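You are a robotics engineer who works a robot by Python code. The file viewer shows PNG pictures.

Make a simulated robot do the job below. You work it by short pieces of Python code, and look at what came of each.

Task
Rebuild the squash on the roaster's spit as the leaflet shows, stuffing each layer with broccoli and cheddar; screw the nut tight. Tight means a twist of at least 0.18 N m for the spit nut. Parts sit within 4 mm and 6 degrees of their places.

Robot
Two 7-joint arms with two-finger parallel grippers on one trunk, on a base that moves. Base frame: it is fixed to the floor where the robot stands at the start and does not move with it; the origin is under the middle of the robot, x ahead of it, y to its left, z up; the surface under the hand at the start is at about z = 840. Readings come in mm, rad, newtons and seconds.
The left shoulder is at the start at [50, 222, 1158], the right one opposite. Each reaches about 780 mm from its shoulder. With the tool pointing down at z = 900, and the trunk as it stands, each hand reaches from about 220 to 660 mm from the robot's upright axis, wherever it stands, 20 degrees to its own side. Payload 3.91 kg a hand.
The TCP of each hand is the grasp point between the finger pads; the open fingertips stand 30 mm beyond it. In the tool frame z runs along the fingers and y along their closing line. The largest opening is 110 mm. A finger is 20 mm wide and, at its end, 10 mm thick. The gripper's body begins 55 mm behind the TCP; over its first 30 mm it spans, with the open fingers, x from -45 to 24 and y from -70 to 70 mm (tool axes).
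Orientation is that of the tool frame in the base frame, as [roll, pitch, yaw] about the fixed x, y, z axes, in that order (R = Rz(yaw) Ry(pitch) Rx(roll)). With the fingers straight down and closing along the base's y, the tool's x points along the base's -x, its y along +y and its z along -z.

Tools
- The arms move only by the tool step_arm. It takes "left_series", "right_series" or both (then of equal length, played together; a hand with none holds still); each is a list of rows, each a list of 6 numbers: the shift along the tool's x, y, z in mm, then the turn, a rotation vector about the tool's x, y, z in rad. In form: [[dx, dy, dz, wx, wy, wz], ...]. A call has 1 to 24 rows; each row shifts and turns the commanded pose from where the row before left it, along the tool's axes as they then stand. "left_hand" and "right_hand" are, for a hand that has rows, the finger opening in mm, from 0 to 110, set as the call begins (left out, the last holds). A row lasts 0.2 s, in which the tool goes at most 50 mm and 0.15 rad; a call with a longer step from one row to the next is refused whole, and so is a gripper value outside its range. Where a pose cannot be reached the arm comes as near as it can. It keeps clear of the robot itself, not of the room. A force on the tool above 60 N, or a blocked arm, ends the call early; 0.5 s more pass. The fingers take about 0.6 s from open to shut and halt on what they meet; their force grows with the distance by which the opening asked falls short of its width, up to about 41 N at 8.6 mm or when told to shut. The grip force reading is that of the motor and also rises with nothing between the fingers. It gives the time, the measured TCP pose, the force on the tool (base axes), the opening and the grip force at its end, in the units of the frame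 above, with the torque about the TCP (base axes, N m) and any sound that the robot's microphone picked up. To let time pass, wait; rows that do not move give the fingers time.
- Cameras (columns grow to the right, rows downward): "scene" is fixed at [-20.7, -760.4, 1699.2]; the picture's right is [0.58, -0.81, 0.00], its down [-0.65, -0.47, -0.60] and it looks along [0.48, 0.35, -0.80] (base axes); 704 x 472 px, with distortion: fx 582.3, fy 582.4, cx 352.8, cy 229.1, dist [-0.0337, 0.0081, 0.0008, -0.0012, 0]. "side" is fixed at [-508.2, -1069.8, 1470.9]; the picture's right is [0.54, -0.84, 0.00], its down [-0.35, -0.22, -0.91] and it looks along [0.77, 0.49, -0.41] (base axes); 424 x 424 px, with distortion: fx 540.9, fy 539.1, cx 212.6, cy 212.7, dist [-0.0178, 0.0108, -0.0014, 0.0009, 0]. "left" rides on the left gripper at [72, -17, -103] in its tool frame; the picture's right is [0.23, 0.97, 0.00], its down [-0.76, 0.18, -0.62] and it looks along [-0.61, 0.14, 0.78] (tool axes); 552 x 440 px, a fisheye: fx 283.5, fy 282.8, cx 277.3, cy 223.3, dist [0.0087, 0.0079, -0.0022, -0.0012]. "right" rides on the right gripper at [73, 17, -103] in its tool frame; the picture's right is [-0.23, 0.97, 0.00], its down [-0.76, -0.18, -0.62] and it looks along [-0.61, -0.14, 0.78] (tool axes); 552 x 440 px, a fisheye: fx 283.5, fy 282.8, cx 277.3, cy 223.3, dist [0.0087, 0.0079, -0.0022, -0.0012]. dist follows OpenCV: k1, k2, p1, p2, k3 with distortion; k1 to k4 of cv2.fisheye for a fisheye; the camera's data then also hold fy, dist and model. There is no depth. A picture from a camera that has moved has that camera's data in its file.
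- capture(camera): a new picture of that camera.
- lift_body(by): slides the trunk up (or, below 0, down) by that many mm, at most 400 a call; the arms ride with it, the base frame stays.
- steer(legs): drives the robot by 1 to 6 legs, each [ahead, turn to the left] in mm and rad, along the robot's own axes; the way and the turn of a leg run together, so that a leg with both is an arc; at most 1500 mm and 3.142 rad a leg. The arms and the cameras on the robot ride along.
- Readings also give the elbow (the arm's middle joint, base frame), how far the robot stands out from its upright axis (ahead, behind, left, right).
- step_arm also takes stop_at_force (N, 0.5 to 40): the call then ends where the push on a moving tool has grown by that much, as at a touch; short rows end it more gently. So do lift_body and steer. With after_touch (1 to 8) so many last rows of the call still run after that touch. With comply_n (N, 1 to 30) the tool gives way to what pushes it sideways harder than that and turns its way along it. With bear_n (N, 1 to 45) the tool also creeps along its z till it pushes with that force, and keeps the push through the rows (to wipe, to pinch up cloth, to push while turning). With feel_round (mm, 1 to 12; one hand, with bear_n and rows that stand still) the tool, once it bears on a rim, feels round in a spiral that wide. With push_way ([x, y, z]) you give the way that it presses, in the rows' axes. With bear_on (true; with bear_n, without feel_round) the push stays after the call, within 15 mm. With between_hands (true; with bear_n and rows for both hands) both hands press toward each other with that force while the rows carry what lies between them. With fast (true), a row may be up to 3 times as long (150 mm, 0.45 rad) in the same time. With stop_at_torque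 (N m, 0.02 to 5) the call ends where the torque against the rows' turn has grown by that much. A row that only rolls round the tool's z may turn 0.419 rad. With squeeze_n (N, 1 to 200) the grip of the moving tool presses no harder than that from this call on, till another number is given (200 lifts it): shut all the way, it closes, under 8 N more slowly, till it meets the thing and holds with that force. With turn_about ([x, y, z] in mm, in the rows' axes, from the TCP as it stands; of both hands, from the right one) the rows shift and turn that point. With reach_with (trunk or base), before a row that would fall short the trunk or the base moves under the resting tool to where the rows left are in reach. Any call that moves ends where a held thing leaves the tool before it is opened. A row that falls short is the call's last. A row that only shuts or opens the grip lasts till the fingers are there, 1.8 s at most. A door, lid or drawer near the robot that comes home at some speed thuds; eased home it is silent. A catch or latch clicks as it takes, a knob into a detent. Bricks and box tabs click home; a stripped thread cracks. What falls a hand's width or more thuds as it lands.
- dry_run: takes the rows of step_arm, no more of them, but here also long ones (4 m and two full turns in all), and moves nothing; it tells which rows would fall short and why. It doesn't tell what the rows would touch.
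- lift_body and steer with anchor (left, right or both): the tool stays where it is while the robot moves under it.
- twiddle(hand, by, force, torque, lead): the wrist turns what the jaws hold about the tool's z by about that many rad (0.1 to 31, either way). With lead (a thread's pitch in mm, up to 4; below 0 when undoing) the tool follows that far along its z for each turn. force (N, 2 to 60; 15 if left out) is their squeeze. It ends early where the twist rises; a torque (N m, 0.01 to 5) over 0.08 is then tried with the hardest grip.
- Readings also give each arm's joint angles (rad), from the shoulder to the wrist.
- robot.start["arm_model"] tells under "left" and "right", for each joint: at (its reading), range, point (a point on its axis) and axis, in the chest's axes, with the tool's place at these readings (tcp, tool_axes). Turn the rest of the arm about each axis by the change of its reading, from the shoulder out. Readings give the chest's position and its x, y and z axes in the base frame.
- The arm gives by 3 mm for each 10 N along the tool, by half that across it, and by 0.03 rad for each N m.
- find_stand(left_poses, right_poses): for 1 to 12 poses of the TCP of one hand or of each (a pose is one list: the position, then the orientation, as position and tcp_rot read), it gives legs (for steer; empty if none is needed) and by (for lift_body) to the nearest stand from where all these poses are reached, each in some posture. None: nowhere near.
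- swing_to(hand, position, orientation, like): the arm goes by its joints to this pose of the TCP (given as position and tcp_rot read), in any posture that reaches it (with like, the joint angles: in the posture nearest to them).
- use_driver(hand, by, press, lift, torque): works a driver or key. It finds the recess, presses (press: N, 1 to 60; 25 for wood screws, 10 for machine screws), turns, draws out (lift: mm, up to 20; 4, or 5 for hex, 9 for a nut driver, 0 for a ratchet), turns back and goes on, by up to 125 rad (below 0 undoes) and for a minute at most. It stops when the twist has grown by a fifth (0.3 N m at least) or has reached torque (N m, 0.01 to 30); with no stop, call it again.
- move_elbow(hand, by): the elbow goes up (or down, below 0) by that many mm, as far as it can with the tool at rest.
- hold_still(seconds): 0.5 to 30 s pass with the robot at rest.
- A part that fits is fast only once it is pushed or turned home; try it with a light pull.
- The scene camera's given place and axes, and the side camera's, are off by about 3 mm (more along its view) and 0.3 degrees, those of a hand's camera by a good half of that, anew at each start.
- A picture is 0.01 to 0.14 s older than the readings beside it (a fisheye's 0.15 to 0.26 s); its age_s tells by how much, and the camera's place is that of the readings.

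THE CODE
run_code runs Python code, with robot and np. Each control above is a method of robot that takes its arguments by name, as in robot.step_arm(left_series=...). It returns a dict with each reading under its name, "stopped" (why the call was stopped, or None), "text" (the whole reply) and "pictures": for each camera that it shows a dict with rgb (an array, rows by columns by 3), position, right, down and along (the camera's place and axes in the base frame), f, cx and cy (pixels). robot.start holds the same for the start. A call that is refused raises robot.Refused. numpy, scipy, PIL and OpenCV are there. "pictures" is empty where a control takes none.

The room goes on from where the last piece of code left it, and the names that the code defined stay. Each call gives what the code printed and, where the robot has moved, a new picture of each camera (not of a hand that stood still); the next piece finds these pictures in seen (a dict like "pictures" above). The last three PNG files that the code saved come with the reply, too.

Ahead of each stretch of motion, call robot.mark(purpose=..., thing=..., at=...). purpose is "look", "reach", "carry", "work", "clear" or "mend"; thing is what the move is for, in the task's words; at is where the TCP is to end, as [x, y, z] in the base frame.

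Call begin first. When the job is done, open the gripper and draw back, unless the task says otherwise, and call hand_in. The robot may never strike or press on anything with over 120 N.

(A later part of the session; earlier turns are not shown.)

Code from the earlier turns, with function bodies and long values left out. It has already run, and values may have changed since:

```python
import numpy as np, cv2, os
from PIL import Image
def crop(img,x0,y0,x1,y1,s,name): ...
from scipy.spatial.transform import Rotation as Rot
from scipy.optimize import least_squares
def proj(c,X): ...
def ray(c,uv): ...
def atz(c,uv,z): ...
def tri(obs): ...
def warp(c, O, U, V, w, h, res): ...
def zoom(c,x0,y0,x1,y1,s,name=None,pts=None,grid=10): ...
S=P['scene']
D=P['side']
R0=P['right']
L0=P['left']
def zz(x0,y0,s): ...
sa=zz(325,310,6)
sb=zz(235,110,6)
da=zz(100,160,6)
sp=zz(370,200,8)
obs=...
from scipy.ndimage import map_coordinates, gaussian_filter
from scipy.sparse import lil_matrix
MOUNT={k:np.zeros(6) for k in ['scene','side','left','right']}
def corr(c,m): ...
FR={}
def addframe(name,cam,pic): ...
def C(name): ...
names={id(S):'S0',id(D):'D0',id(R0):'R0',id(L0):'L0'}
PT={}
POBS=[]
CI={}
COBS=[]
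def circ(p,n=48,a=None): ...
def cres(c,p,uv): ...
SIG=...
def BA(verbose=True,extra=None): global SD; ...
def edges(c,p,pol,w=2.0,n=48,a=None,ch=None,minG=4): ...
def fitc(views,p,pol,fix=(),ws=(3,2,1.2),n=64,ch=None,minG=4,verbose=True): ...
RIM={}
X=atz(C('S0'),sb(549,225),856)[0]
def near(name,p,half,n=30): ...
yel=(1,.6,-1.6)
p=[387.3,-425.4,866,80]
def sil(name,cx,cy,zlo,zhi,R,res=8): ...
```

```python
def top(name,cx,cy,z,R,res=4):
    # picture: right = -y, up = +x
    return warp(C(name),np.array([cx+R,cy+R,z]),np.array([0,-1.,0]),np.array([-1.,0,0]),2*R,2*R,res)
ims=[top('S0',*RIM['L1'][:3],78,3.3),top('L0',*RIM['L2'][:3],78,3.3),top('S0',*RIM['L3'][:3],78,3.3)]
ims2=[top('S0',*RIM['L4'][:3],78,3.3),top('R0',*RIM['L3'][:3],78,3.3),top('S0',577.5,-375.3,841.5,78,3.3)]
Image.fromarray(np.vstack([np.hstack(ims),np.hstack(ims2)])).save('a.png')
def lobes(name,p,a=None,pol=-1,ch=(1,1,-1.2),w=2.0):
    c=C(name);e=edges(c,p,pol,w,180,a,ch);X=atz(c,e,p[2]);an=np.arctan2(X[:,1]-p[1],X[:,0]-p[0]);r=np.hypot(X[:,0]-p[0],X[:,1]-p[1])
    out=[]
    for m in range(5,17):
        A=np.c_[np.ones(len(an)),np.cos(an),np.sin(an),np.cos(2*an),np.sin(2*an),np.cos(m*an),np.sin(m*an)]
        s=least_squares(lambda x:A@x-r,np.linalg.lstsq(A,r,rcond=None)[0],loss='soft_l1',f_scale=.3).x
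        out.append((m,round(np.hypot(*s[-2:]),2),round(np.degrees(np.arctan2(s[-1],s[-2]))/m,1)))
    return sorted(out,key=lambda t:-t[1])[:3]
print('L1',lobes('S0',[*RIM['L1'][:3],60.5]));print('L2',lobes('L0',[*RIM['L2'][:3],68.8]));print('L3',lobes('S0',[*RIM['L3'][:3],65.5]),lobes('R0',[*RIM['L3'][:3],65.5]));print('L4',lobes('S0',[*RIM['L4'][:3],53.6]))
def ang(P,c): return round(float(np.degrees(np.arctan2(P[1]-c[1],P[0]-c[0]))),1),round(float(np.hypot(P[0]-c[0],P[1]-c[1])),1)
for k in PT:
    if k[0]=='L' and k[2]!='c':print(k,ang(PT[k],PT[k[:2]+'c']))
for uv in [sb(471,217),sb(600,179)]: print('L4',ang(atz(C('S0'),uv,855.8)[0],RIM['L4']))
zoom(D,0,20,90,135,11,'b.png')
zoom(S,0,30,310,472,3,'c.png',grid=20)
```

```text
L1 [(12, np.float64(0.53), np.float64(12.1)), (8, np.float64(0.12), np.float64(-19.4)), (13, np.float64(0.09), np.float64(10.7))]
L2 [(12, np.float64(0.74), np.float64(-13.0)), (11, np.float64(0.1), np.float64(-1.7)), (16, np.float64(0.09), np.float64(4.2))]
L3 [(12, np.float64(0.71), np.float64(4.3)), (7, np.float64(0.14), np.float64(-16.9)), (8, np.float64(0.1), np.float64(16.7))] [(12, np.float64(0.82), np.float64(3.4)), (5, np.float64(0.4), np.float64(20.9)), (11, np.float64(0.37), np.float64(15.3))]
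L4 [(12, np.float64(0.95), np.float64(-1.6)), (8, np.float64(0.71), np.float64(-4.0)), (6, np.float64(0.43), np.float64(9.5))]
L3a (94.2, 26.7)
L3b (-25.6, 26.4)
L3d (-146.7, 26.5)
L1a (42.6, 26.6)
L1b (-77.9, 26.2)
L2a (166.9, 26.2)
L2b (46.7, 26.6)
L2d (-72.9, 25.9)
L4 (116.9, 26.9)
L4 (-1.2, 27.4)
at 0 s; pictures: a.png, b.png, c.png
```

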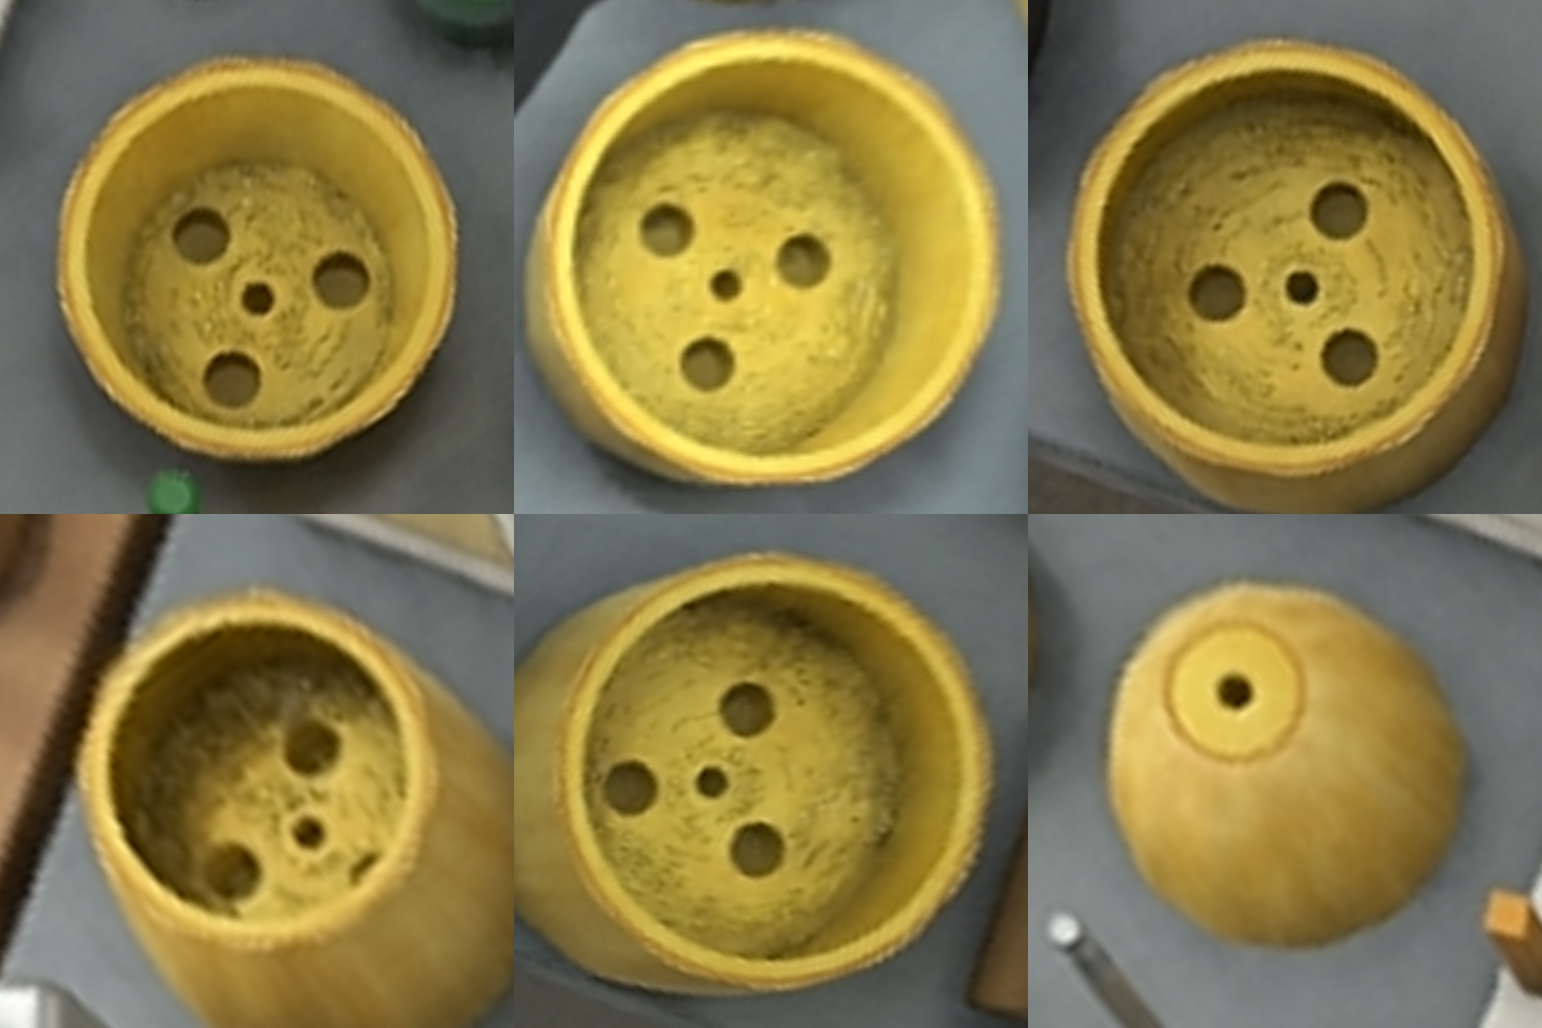

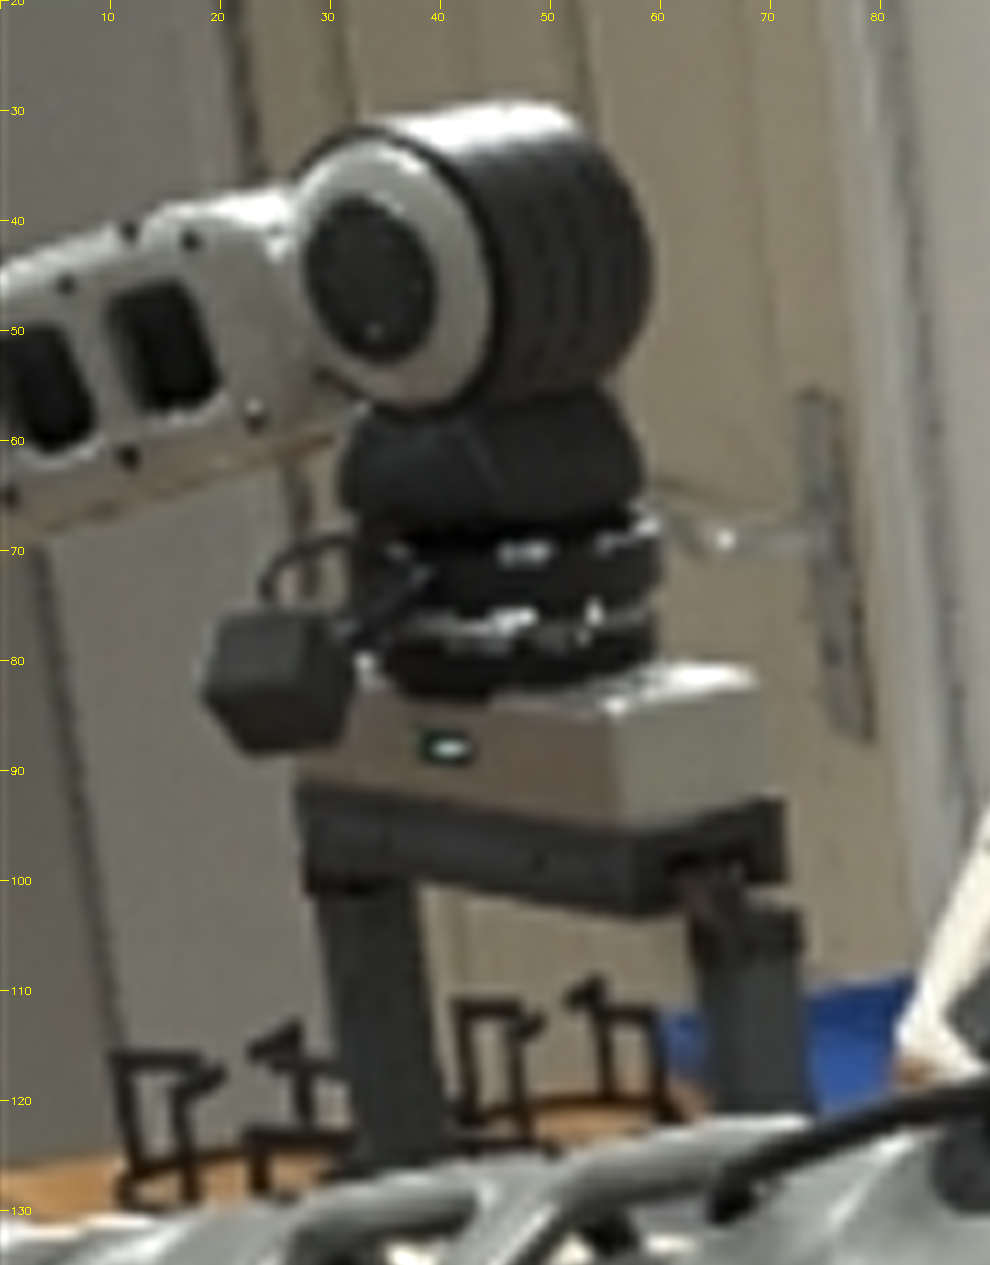

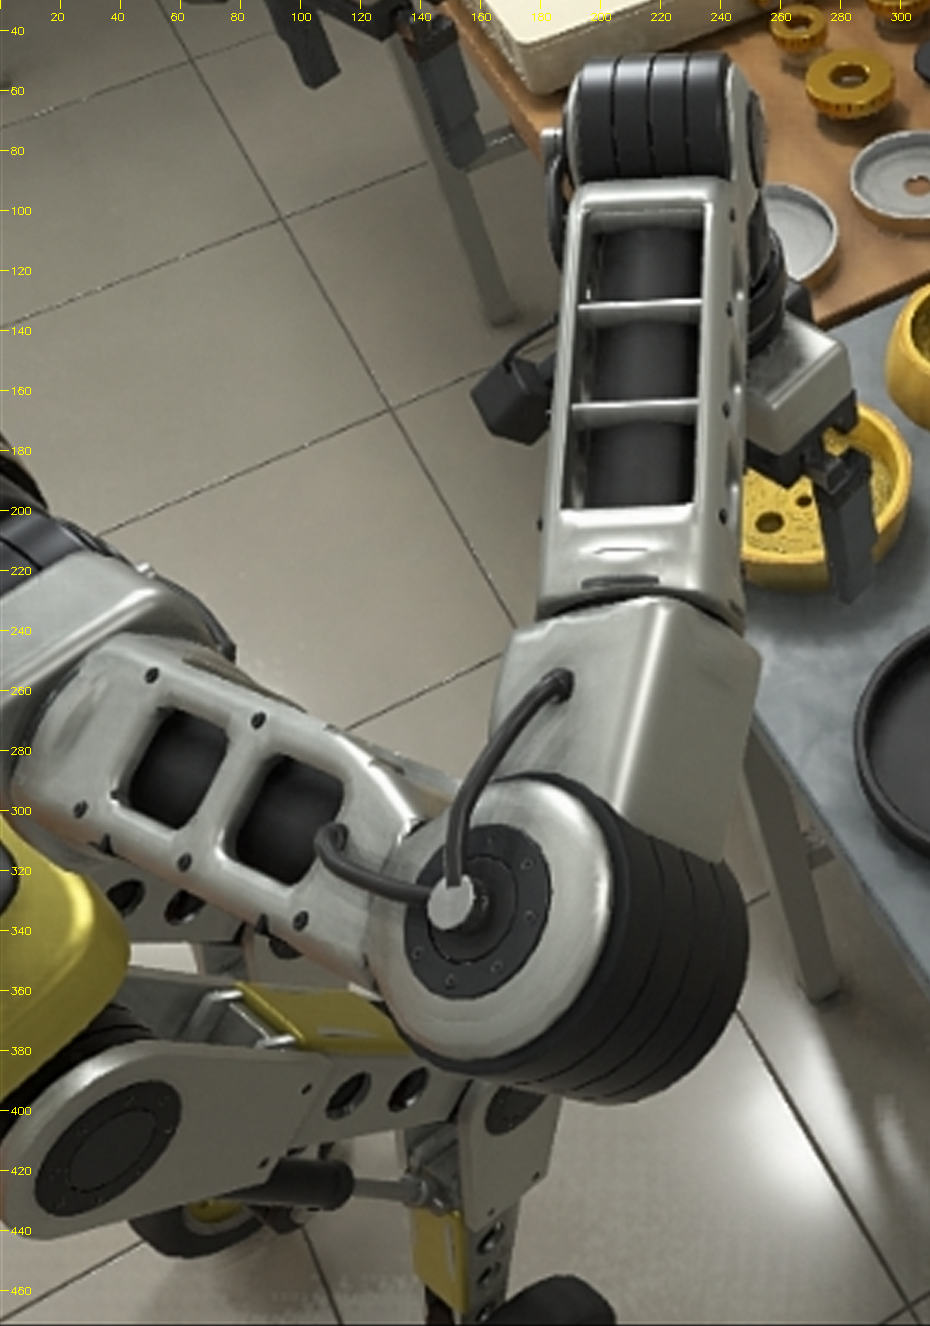

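```python
cS,cD,cR,cL=C('S0'),C('D0'),C('R0'),C('L0')
print('knee',tri([(cS,(172,398)),(cD,(47,405))]))
print('table corner',tri([(cD,(83,222)),(cL,(238,86)),(cR,(477,132))]))
print('edge',atz(cS,[(250,266),(291,330),(330,395),(354,429),(383,470)],841.5))
print('edgeR',atz(cR,[(60,79),(150,76),(260,82),(350,94),(440,118)],841.5))
print('leg foot',atz(cS,[(274,361)],0))
print('wheel',atz(cS,[(185,470),(65,435)],90))
# pegs of the block
for k,a,b in [('green',sa(947,469),da(1170,565)),('red',sa(811,574),da(1082,603)),('blue',sa(671,686),da(990,643)),('orange',sa(1083,622),da(1270,612))]:
    print(k,tri([(cS,a),(cD,b)]))
print('green cup',tri([(cS,(592,330)),(cD,(375.5,269.5))]))
print('yellow cup',tri([(cS,(581,423)),(cD,(375,306.5))]))
ov=warp(cS,np.array([850,-50,841.5]),np.array([0,-1.,0]),np.array([-1.,0,0]),950,750,1.5)
for x in range(100,851,100): cv2.line(ov,(0,int((850-x)*1.5)),(20,int((850-x)*1.5)),(255,255,0),1);cv2.putText(ov,str(x),(22,int((850-x)*1.5)+4),0,.5,(255,255,0))
for y in range(-100,-1000,-100): cv2.line(ov,(int((-50-y)*1.5),0),(int((-50-y)*1.5),20),(255,255,0),1);cv2.putText(ov,str(y),(int((-50-y)*1.5)-15,35),0,.5,(255,255,0))
Image.fromarray(ov).save('a.png')
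print(robot.start['text'])
```

```text
knee (array([ 115.21, -183.67,  491.16]), [array([0.3, 0. ]), array([-0.3, -0. ])])
table corner (array([413.66, -54.04, 836.7 ]), [array([-1.1,  0.3]), array([-1.6,  1.7]), array([-0.2, -0.2])])
edge [[ 322.69 -288.32  841.5 ]
 [ 268.64 -425.06  841.5 ]
 [ 218.66 -541.97  841.5 ]
 [ 198.1  -601.41  841.5 ]
 [ 175.04 -668.11  841.5 ]]
edgeR [[ 182.26 -646.92  841.5 ]
 [ 240.73 -504.77  841.5 ]
 [ 293.15 -369.11  841.5 ]
 [ 331.54 -260.04  841.5 ]
 [ 382.36 -128.29  841.5 ]]
leg foot [[ 440.19 -120.03    0.  ]]
wheel [[  41.72 -162.27   90.  ]
 [ -87.39  171.95   90.  ]]
green (array([ 293.33, -731.61,  995.76]), [array([-0., -0.]), array([ 0., -0.])])
red (array([ 257.31, -719.72,  996.2 ]), [array([0.1, 0. ]), array([-0.1,  0. ])])
blue (array([ 220.72, -708.29,  997.  ]), [array([0.2, 0. ]), array([-0.1,  0. ])])
orange (array([ 279.92, -769.63,  997.59]), [array([-0., -0.]), array([ 0., -0.])])
green cup (array([ 530.75, -821.03,  873.76]), [array([-0.6, -0. ]), array([ 0.4, -0.1])])
yellow cup (array([ 380.1 , -865.03,  880.8 ]), [array([0.3, 0. ]), array([-0.2,  0. ])])
t: 0.0
left_position: [403.8, 0.5, 1114.1]
left_tcp_rot: [3.14, 0.001, 3.141]
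left_wrist_force: [0.2, 0.3, 0.3]
left_wrist_torque: [0.0, -0.02, -0.02]
left_opening: 110.1
left_gripper_force: 0.1
left_joint angles: [1.77, 0.222, -1.33, 1.571, 1.773, -1.85, 1.403]
left_elbow: [338.3, 269.4, 1220.4]
right_position: [307.3, -350.0, 1102.4]
right_tcp_rot: [3.141, 0.0, 3.141]
right_wrist_force: [-0.2, 0.5, 0.4]
right_wrist_torque: [0.02, 0.02, 0.03]
right_opening: 109.8
right_gripper_force: 0.1
right_joint angles: [-0.141, 1.778, 0.531, 2.138, -1.183, 1.773, -2.463]
right_elbow: [76.6, -511.7, 1224.7]
trunk travel left (down, up): [-400.0, 82.0]
robot x, y, heading: [-2.1, 0.1, -0.002]
stands out: [449.0, 293.0, 330.0, 580.0]
chest position: [-0.4, 0.4, 1157.8]
chest axes: [[1.0, 0.0, 0.0], [0.0, 1.0, 0.0], [0.0, 0.0, 1.0]]
at 0 s; pictures: a.png
```

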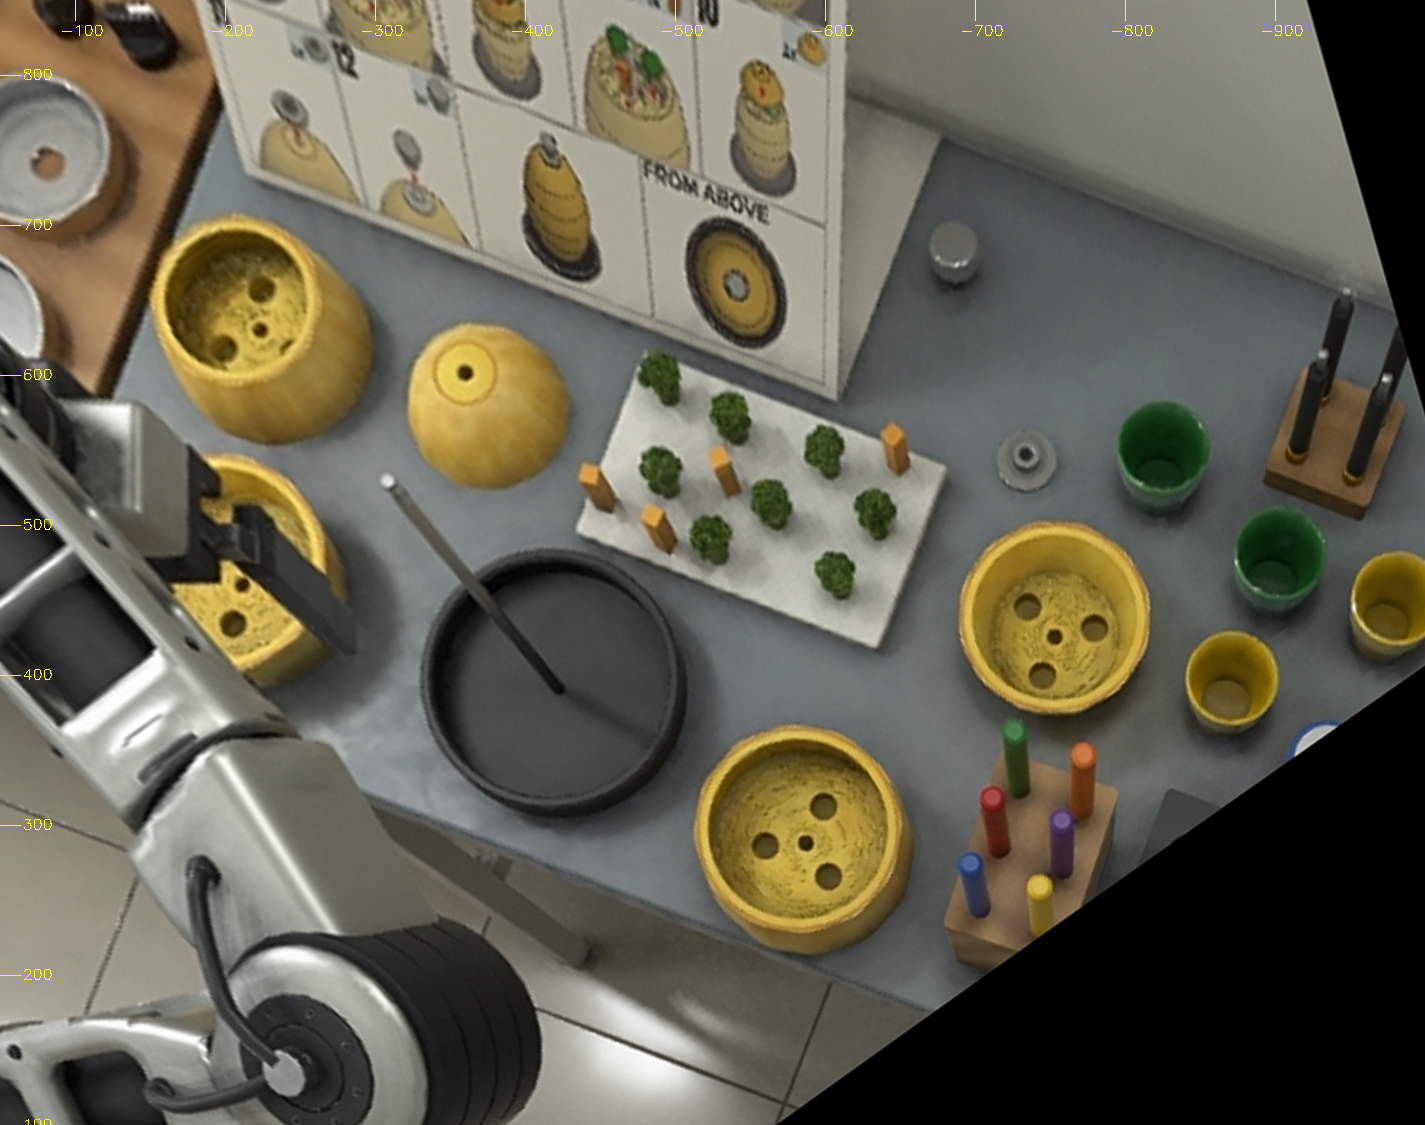

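```python
AM=robot.start['arm_model']
def rodr(a,t):
    K=np.array([[0,-a[2],a[1]],[a[2],0,-a[0]],[-a[1],a[0],0]]);return np.eye(3)+np.sin(t)*K+(1-np.cos(t))*K@K
for h in AM:
    m=AM[h];m['_ax']=np.array(m['axis'])/np.linalg.norm(m['axis'],axis=1,keepdims=True);m['_pt']=np.array(m['point']);m['_rg']=np.array(m['range'])
def fk(h,q):
    m=AM[h];R=np.eye(3);t=np.zeros(3);pts=[];axs=[]
    for i in range(7):
        pts.append(R@m['_pt'][i]+t);axs.append(R@m['_ax'][i])
        Ri=rodr(m['_ax'][i],q[i]-m['at'][i]);t=R@(m['_pt'][i]-Ri@m['_pt'][i])+t;R=R@Ri
    return R@np.array(m['tcp'])+t,R@np.array(m['tool_axes']).T,np.array(pts),np.array(axs)
def ik(h,p,R,q0,it=80,k=0.15,qpref=None):
    rg=AM[h]['_rg'];q=np.array(q0,float);mid=rg.mean(1);half=(rg[:,1]-rg[:,0])/2
    for i in range(it):
        pp,RR,pts,axs=fk(h,q)
        e=np.r_[(p-pp)/300,Rot.from_matrix(R@RR.T).as_rotvec()]
        J=np.r_[np.cross(axs,pp-pts).T/300,axs.T]
        Ji=J.T@np.linalg.inv(J@J.T+1e-3*np.eye(6))
        s=(q-mid)/half;g=-k*s**5 if qpref is None else -k*s**7+0.1*(qpref-q)
        if i>it-15:g=g*0
        dq=Ji@e+(np.eye(7)-Ji@J)@g;dq*=min(1,.3/np.abs(dq).max())
        q=np.clip(q+dq,rg[:,0]+.01,rg[:,1]-.01)
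        if np.linalg.norm(e)<2e-4 and np.abs(dq).max()<2e-3:break
    pp,RR,pts,axs=fk(h,q)
    return q,np.linalg.norm(p-pp),np.linalg.norm(Rot.from_matrix(R@RR.T).as_rotvec()),pts
print(fk('right',robot.start['right_joint angles'])[:2]);print(fk('left',robot.start['left_joint angles'])[:2])
for h in AM:
    p=AM[h]['_pt'];print(np.linalg.norm(p[3]-p[1]),np.linalg.norm(p[5]-p[3]))
r=robot.dry_run(right_series=[[0,0,100,0,0,0],[0,300,0,0,0,0],[120,0,0,0,0,0],[100,0,0,0,0,0]])
print(r)
print(robot.find_stand(right_poses=[[667,-687,885,3.14,0,1.2],[416,-790,890,3.14,0,1.2],[387,-425,1100,3.14,0,1.2]],left_poses=[[619,-232,890,3.14,0,3.14],[387,-425,1100,3.14,0,3.14]]))
```

```text
(array([ 307.55, -349.85,  -56.35]), array([[-1.,  0.,  0.],
       [ 0.,  1.,  0.],
       [-0.,  0., -1.]]))
(array([403.65,   0.28, -43.68]), array([[-1., -0.,  0.],
       [-0.,  1., -0.],
       [-0., -0., -1.]]))
298.2849979465947 288.67715531368253
298.29760307451346 288.6732582003397
{'stopped': None, 'text': 'right hand would fall short: row 2, 3, 4 (row 2: joint 1, 2 at its end (1 is at the shoulder); short by 39.0 mm and 0.0 rad; no clear posture reaches the last pose from here; it does with the base -200.0 mm ahead and 0.0 to the left; with reach_with the robot looks for a place from which the rows are in reach)', 'right hand would fall short': 'row 2, 3, 4 (row 2: joint 1, 2 at its end (1 is at the shoulder); short by 39.0 mm and 0.0 rad; no clear posture reaches the last pose from here; it does with the base -200.0 mm ahead and 0.0 to the left; with reach_with the robot looks for a place from which the rows are in reach)', 'pictures': {}}
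{'stopped': None, 'text': 'legs: [[0.0, -1.107], [335.4, 0.0], [0.0, 0.845]]\nby: 0.0', 'legs': [[0.0, -1.107], [335.4, 0.0], [0.0, 0.845]], 'by': 0.0, 'pictures': {}}
at 0 s; pictures: scene, side
```

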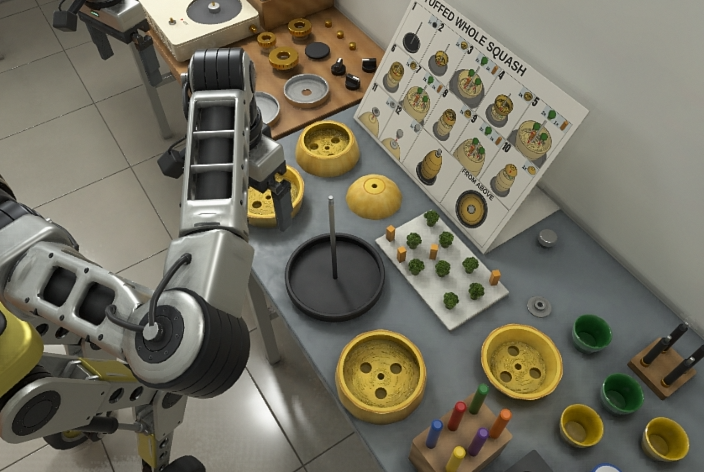

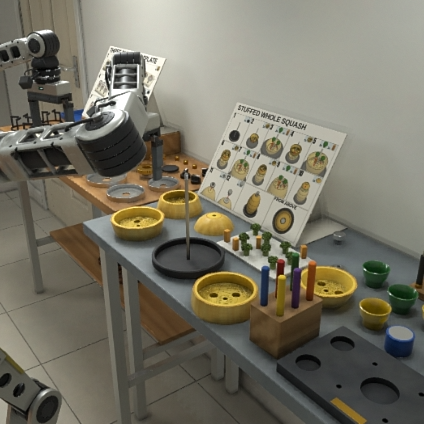

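```python
def pose(r,h): return np.array(r[h+'_position'],float),Rot.from_euler('xyz',r[h+'_tcp_rot']).as_matrix()
def boxedges(lo,hi,n=25):
    pts=[]
    for ax in range(3):
        o=[i for i in range(3) if i!=ax]
        for a in (lo,hi):
            for b in (lo,hi):
                p=np.zeros((n,3));p[:,ax]=np.linspace(lo[ax],hi[ax],n);p[:,o[0]]=a[o[0]];p[:,o[1]]=b[o[1]];pts.append(p)
    return np.vstack(pts)
def gmodel(o,h):
    s=1 if h=='right' else -1
    return np.vstack([boxedges([-10,o/2,-55],[10,o/2+10,30]),boxedges([-10,-o/2-10,-55],[10,-o/2,30]),boxedges([-45,-70,-110],[24,70,-55]),boxedges([64,s*19-18,-132],[100,s*19+18,-96])])
p,R=pose(robot.start,'right');G=gmodel(110,'right')@R.T+p
zoom(cR,60,100,552,400,3,'a.png',pts=proj(cR,G[:600]),grid=20)
zoom(cS,140,100,320,250,7,'b.png',pts=proj(cS,G),grid=20)
p,R=pose(robot.start,'left');G=gmodel(110,'left')@R.T+p
zoom(cD,0,20,90,135,10,'c.png',pts=proj(cD,G))
```

```text
at 0 s; pictures: a.png, b.png, c.png
```

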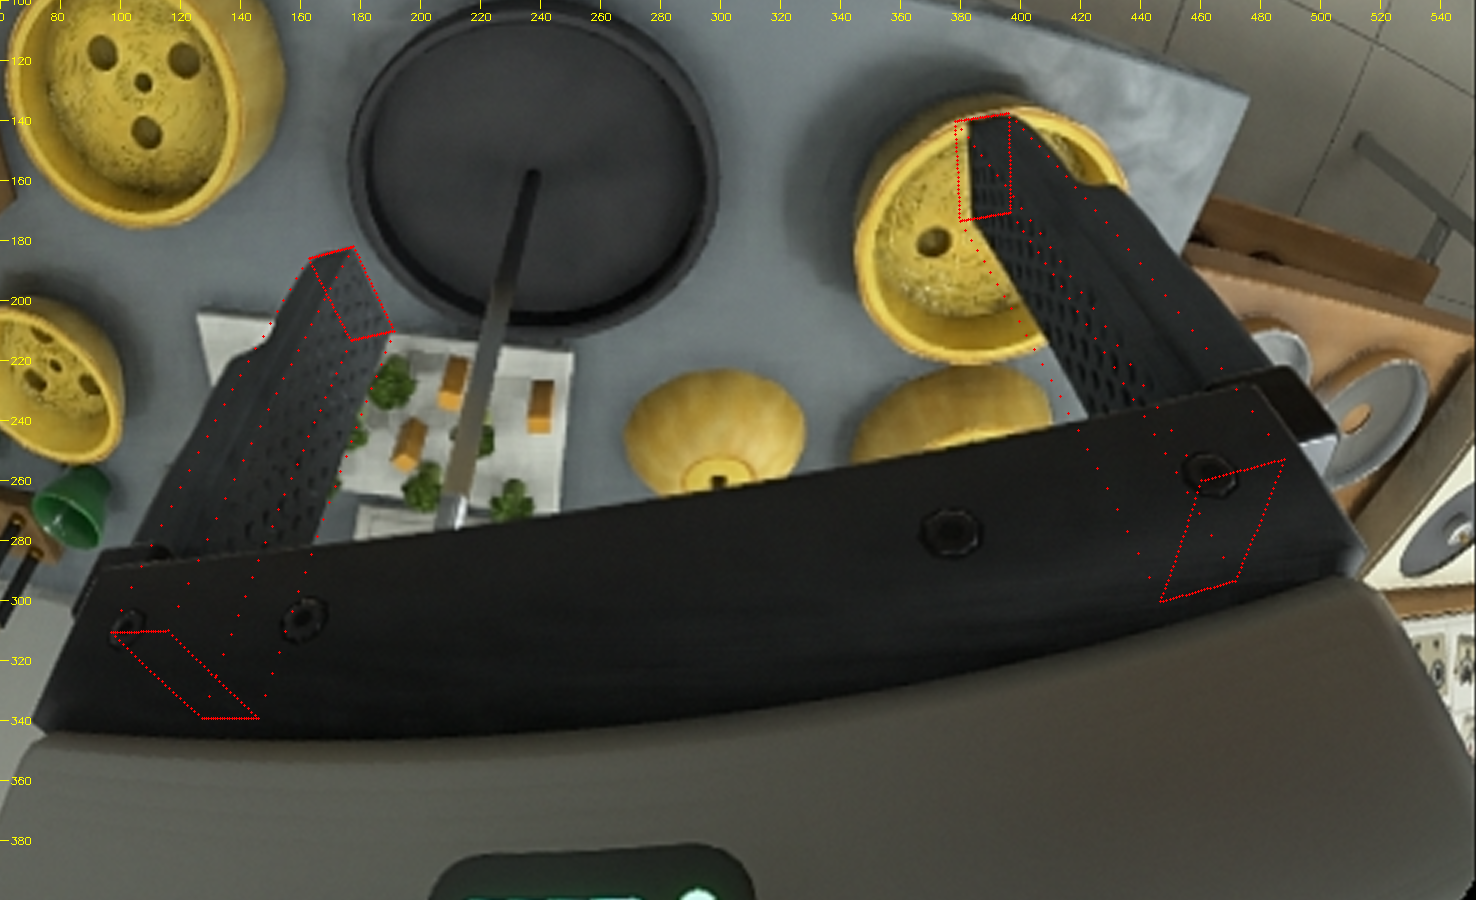

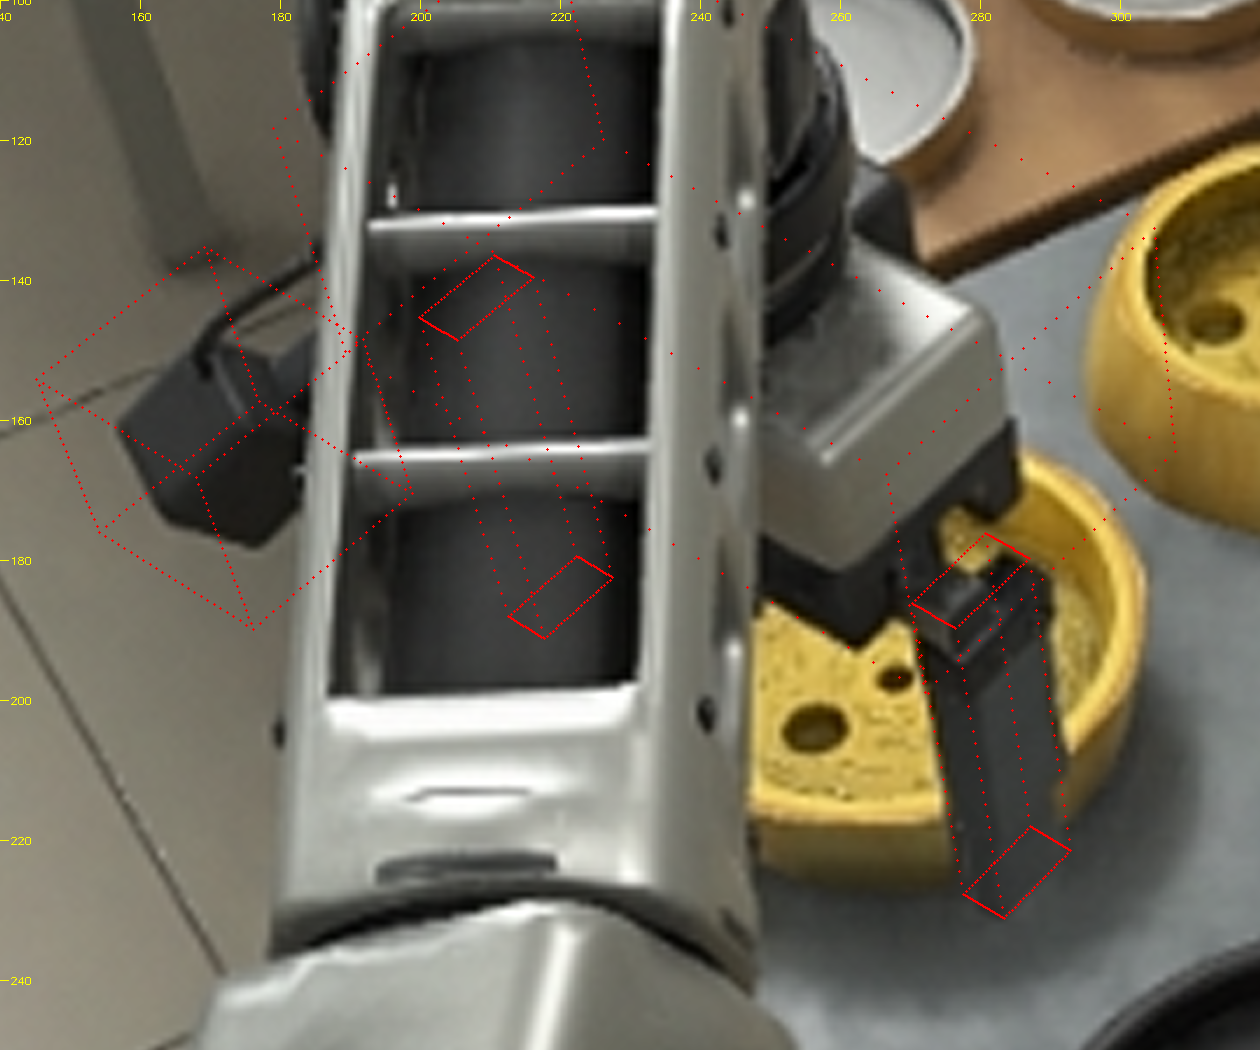

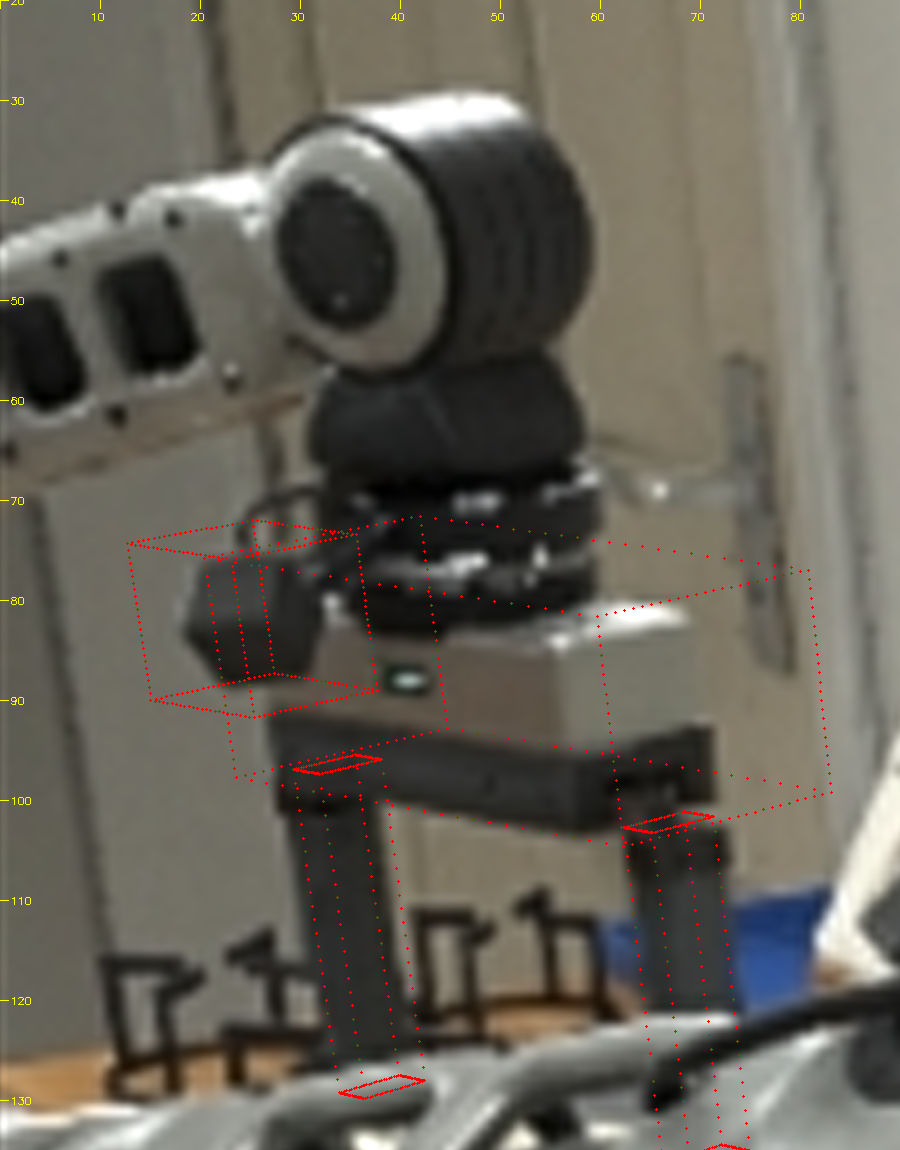

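```python
TZ=841.5
def silpts(c,cx,cy,prof):
    # circles of the profile projected
    return np.vstack([proj(c,circ([cx,cy,z,r],n=90)) for r,z in prof])
p=[*RIM['L1'][:2],859.6,41]
def far(name,p,half,n=40):
    nm,a=near(name,p,half,n);return nm,a+np.pi
print('L1 floor');fitc([far('S0',p,1.8),far('D0',p,1.)],p,+1,fix=(0,1,2),ch=(1,0,-1),ws=(3,2),minG=2)
p=[*RIM['L2'][:2],855.4,54];print('L2 floor');fitc([far('L0',p,1.6),far('D0',p,1.)],p,+1,fix=(0,1,2),ch=(1,0,-1),ws=(3,2),minG=2)
p=[*RIM['L3'][:2],856.3,60];print('L3 floor');fitc([far('S0',p,1.),far('D0',p,1.),far('R0',p,1)],p,+1,fix=(0,1,2),ch=(1,0,-1),ws=(3,2),minG=2)
bs=[(490,130,932,395),(607,298,999,449),(800,503,1110,506),(848,712,1143,568),(645,788,1037,593),(578,530,992,516),(366,517,877,514),(349,310,861,452)]
BR={}
for i,(a,b,c_,d) in enumerate(bs):
    X,r=tri([(cS,sp(a,b)),(cD,da(c_,d))]);print('B',i+1,X,r);BR['B%d'%(i+1)]=X
im=sil('D0',*RIM['L1'][:2],800,920,80,6);im2=sil('R0',*RIM['L1'][:2],790,940,80,6)
Image.fromarray(np.vstack([im,im2])).save('a.png')
Image.fromarray(np.vstack([np.hstack([sil('D0',*BR[k][:2],835,890,20,10) for k in ['B1','B3','B5','B7']]),np.hstack([sil('D0',*PT[k][:2],835,890,20,10) for k in ['ch1','ch2','ch3','ch4']])])).save('b.png')
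Image.fromarray(top('S0',520,-550,881,130,5)).save('c.png')
```

```text
L1 floor
[ 416.02 -753.21  859.6    44.55] [('S0', 38, 0.47), ('D0', 25, 0.85)]
L2 floor
[ 452.66 -220.04  855.4    65.25] [('L0', 10, 0.75), ('D0', 35, 0.4)]
L3 floor
[ 282.88 -590.09  856.3    65.29] [('S0', 17, 0.65), ('D0', 31, 0.37), ('R0', 30, 0.87)]
B 1 [ 576.07 -500.23  876.35] [array([-0., -0.]), array([ 0., -0.])]
B 2 [ 553.95 -543.63  872.26] [array([-0.1, -0. ]), array([ 0.1, -0. ])]
B 3 [ 530.59 -604.41  873.66] [array([0., 0.]), array([-0.,  0.])]
B 4 [ 490.97 -637.3   874.14] [array([0., 0.]), array([-0.,  0.])]
B 5 [ 451.09 -612.6   874.77] [array([0.1, 0. ]), array([-0.1,  0. ])]
B 6 [ 497.   -569.83  874.4 ] [array([0.1, 0. ]), array([-0.,  0.])]
B 7 [ 473.43 -531.89  875.01] [array([-0., -0.]), array([ 0., -0.])]
B 8 [ 516.6  -500.31  875.05] [array([-0.1, -0. ]), array([ 0.1, -0. ])]
at 0 s; pictures: a.png, b.png, c.png
```

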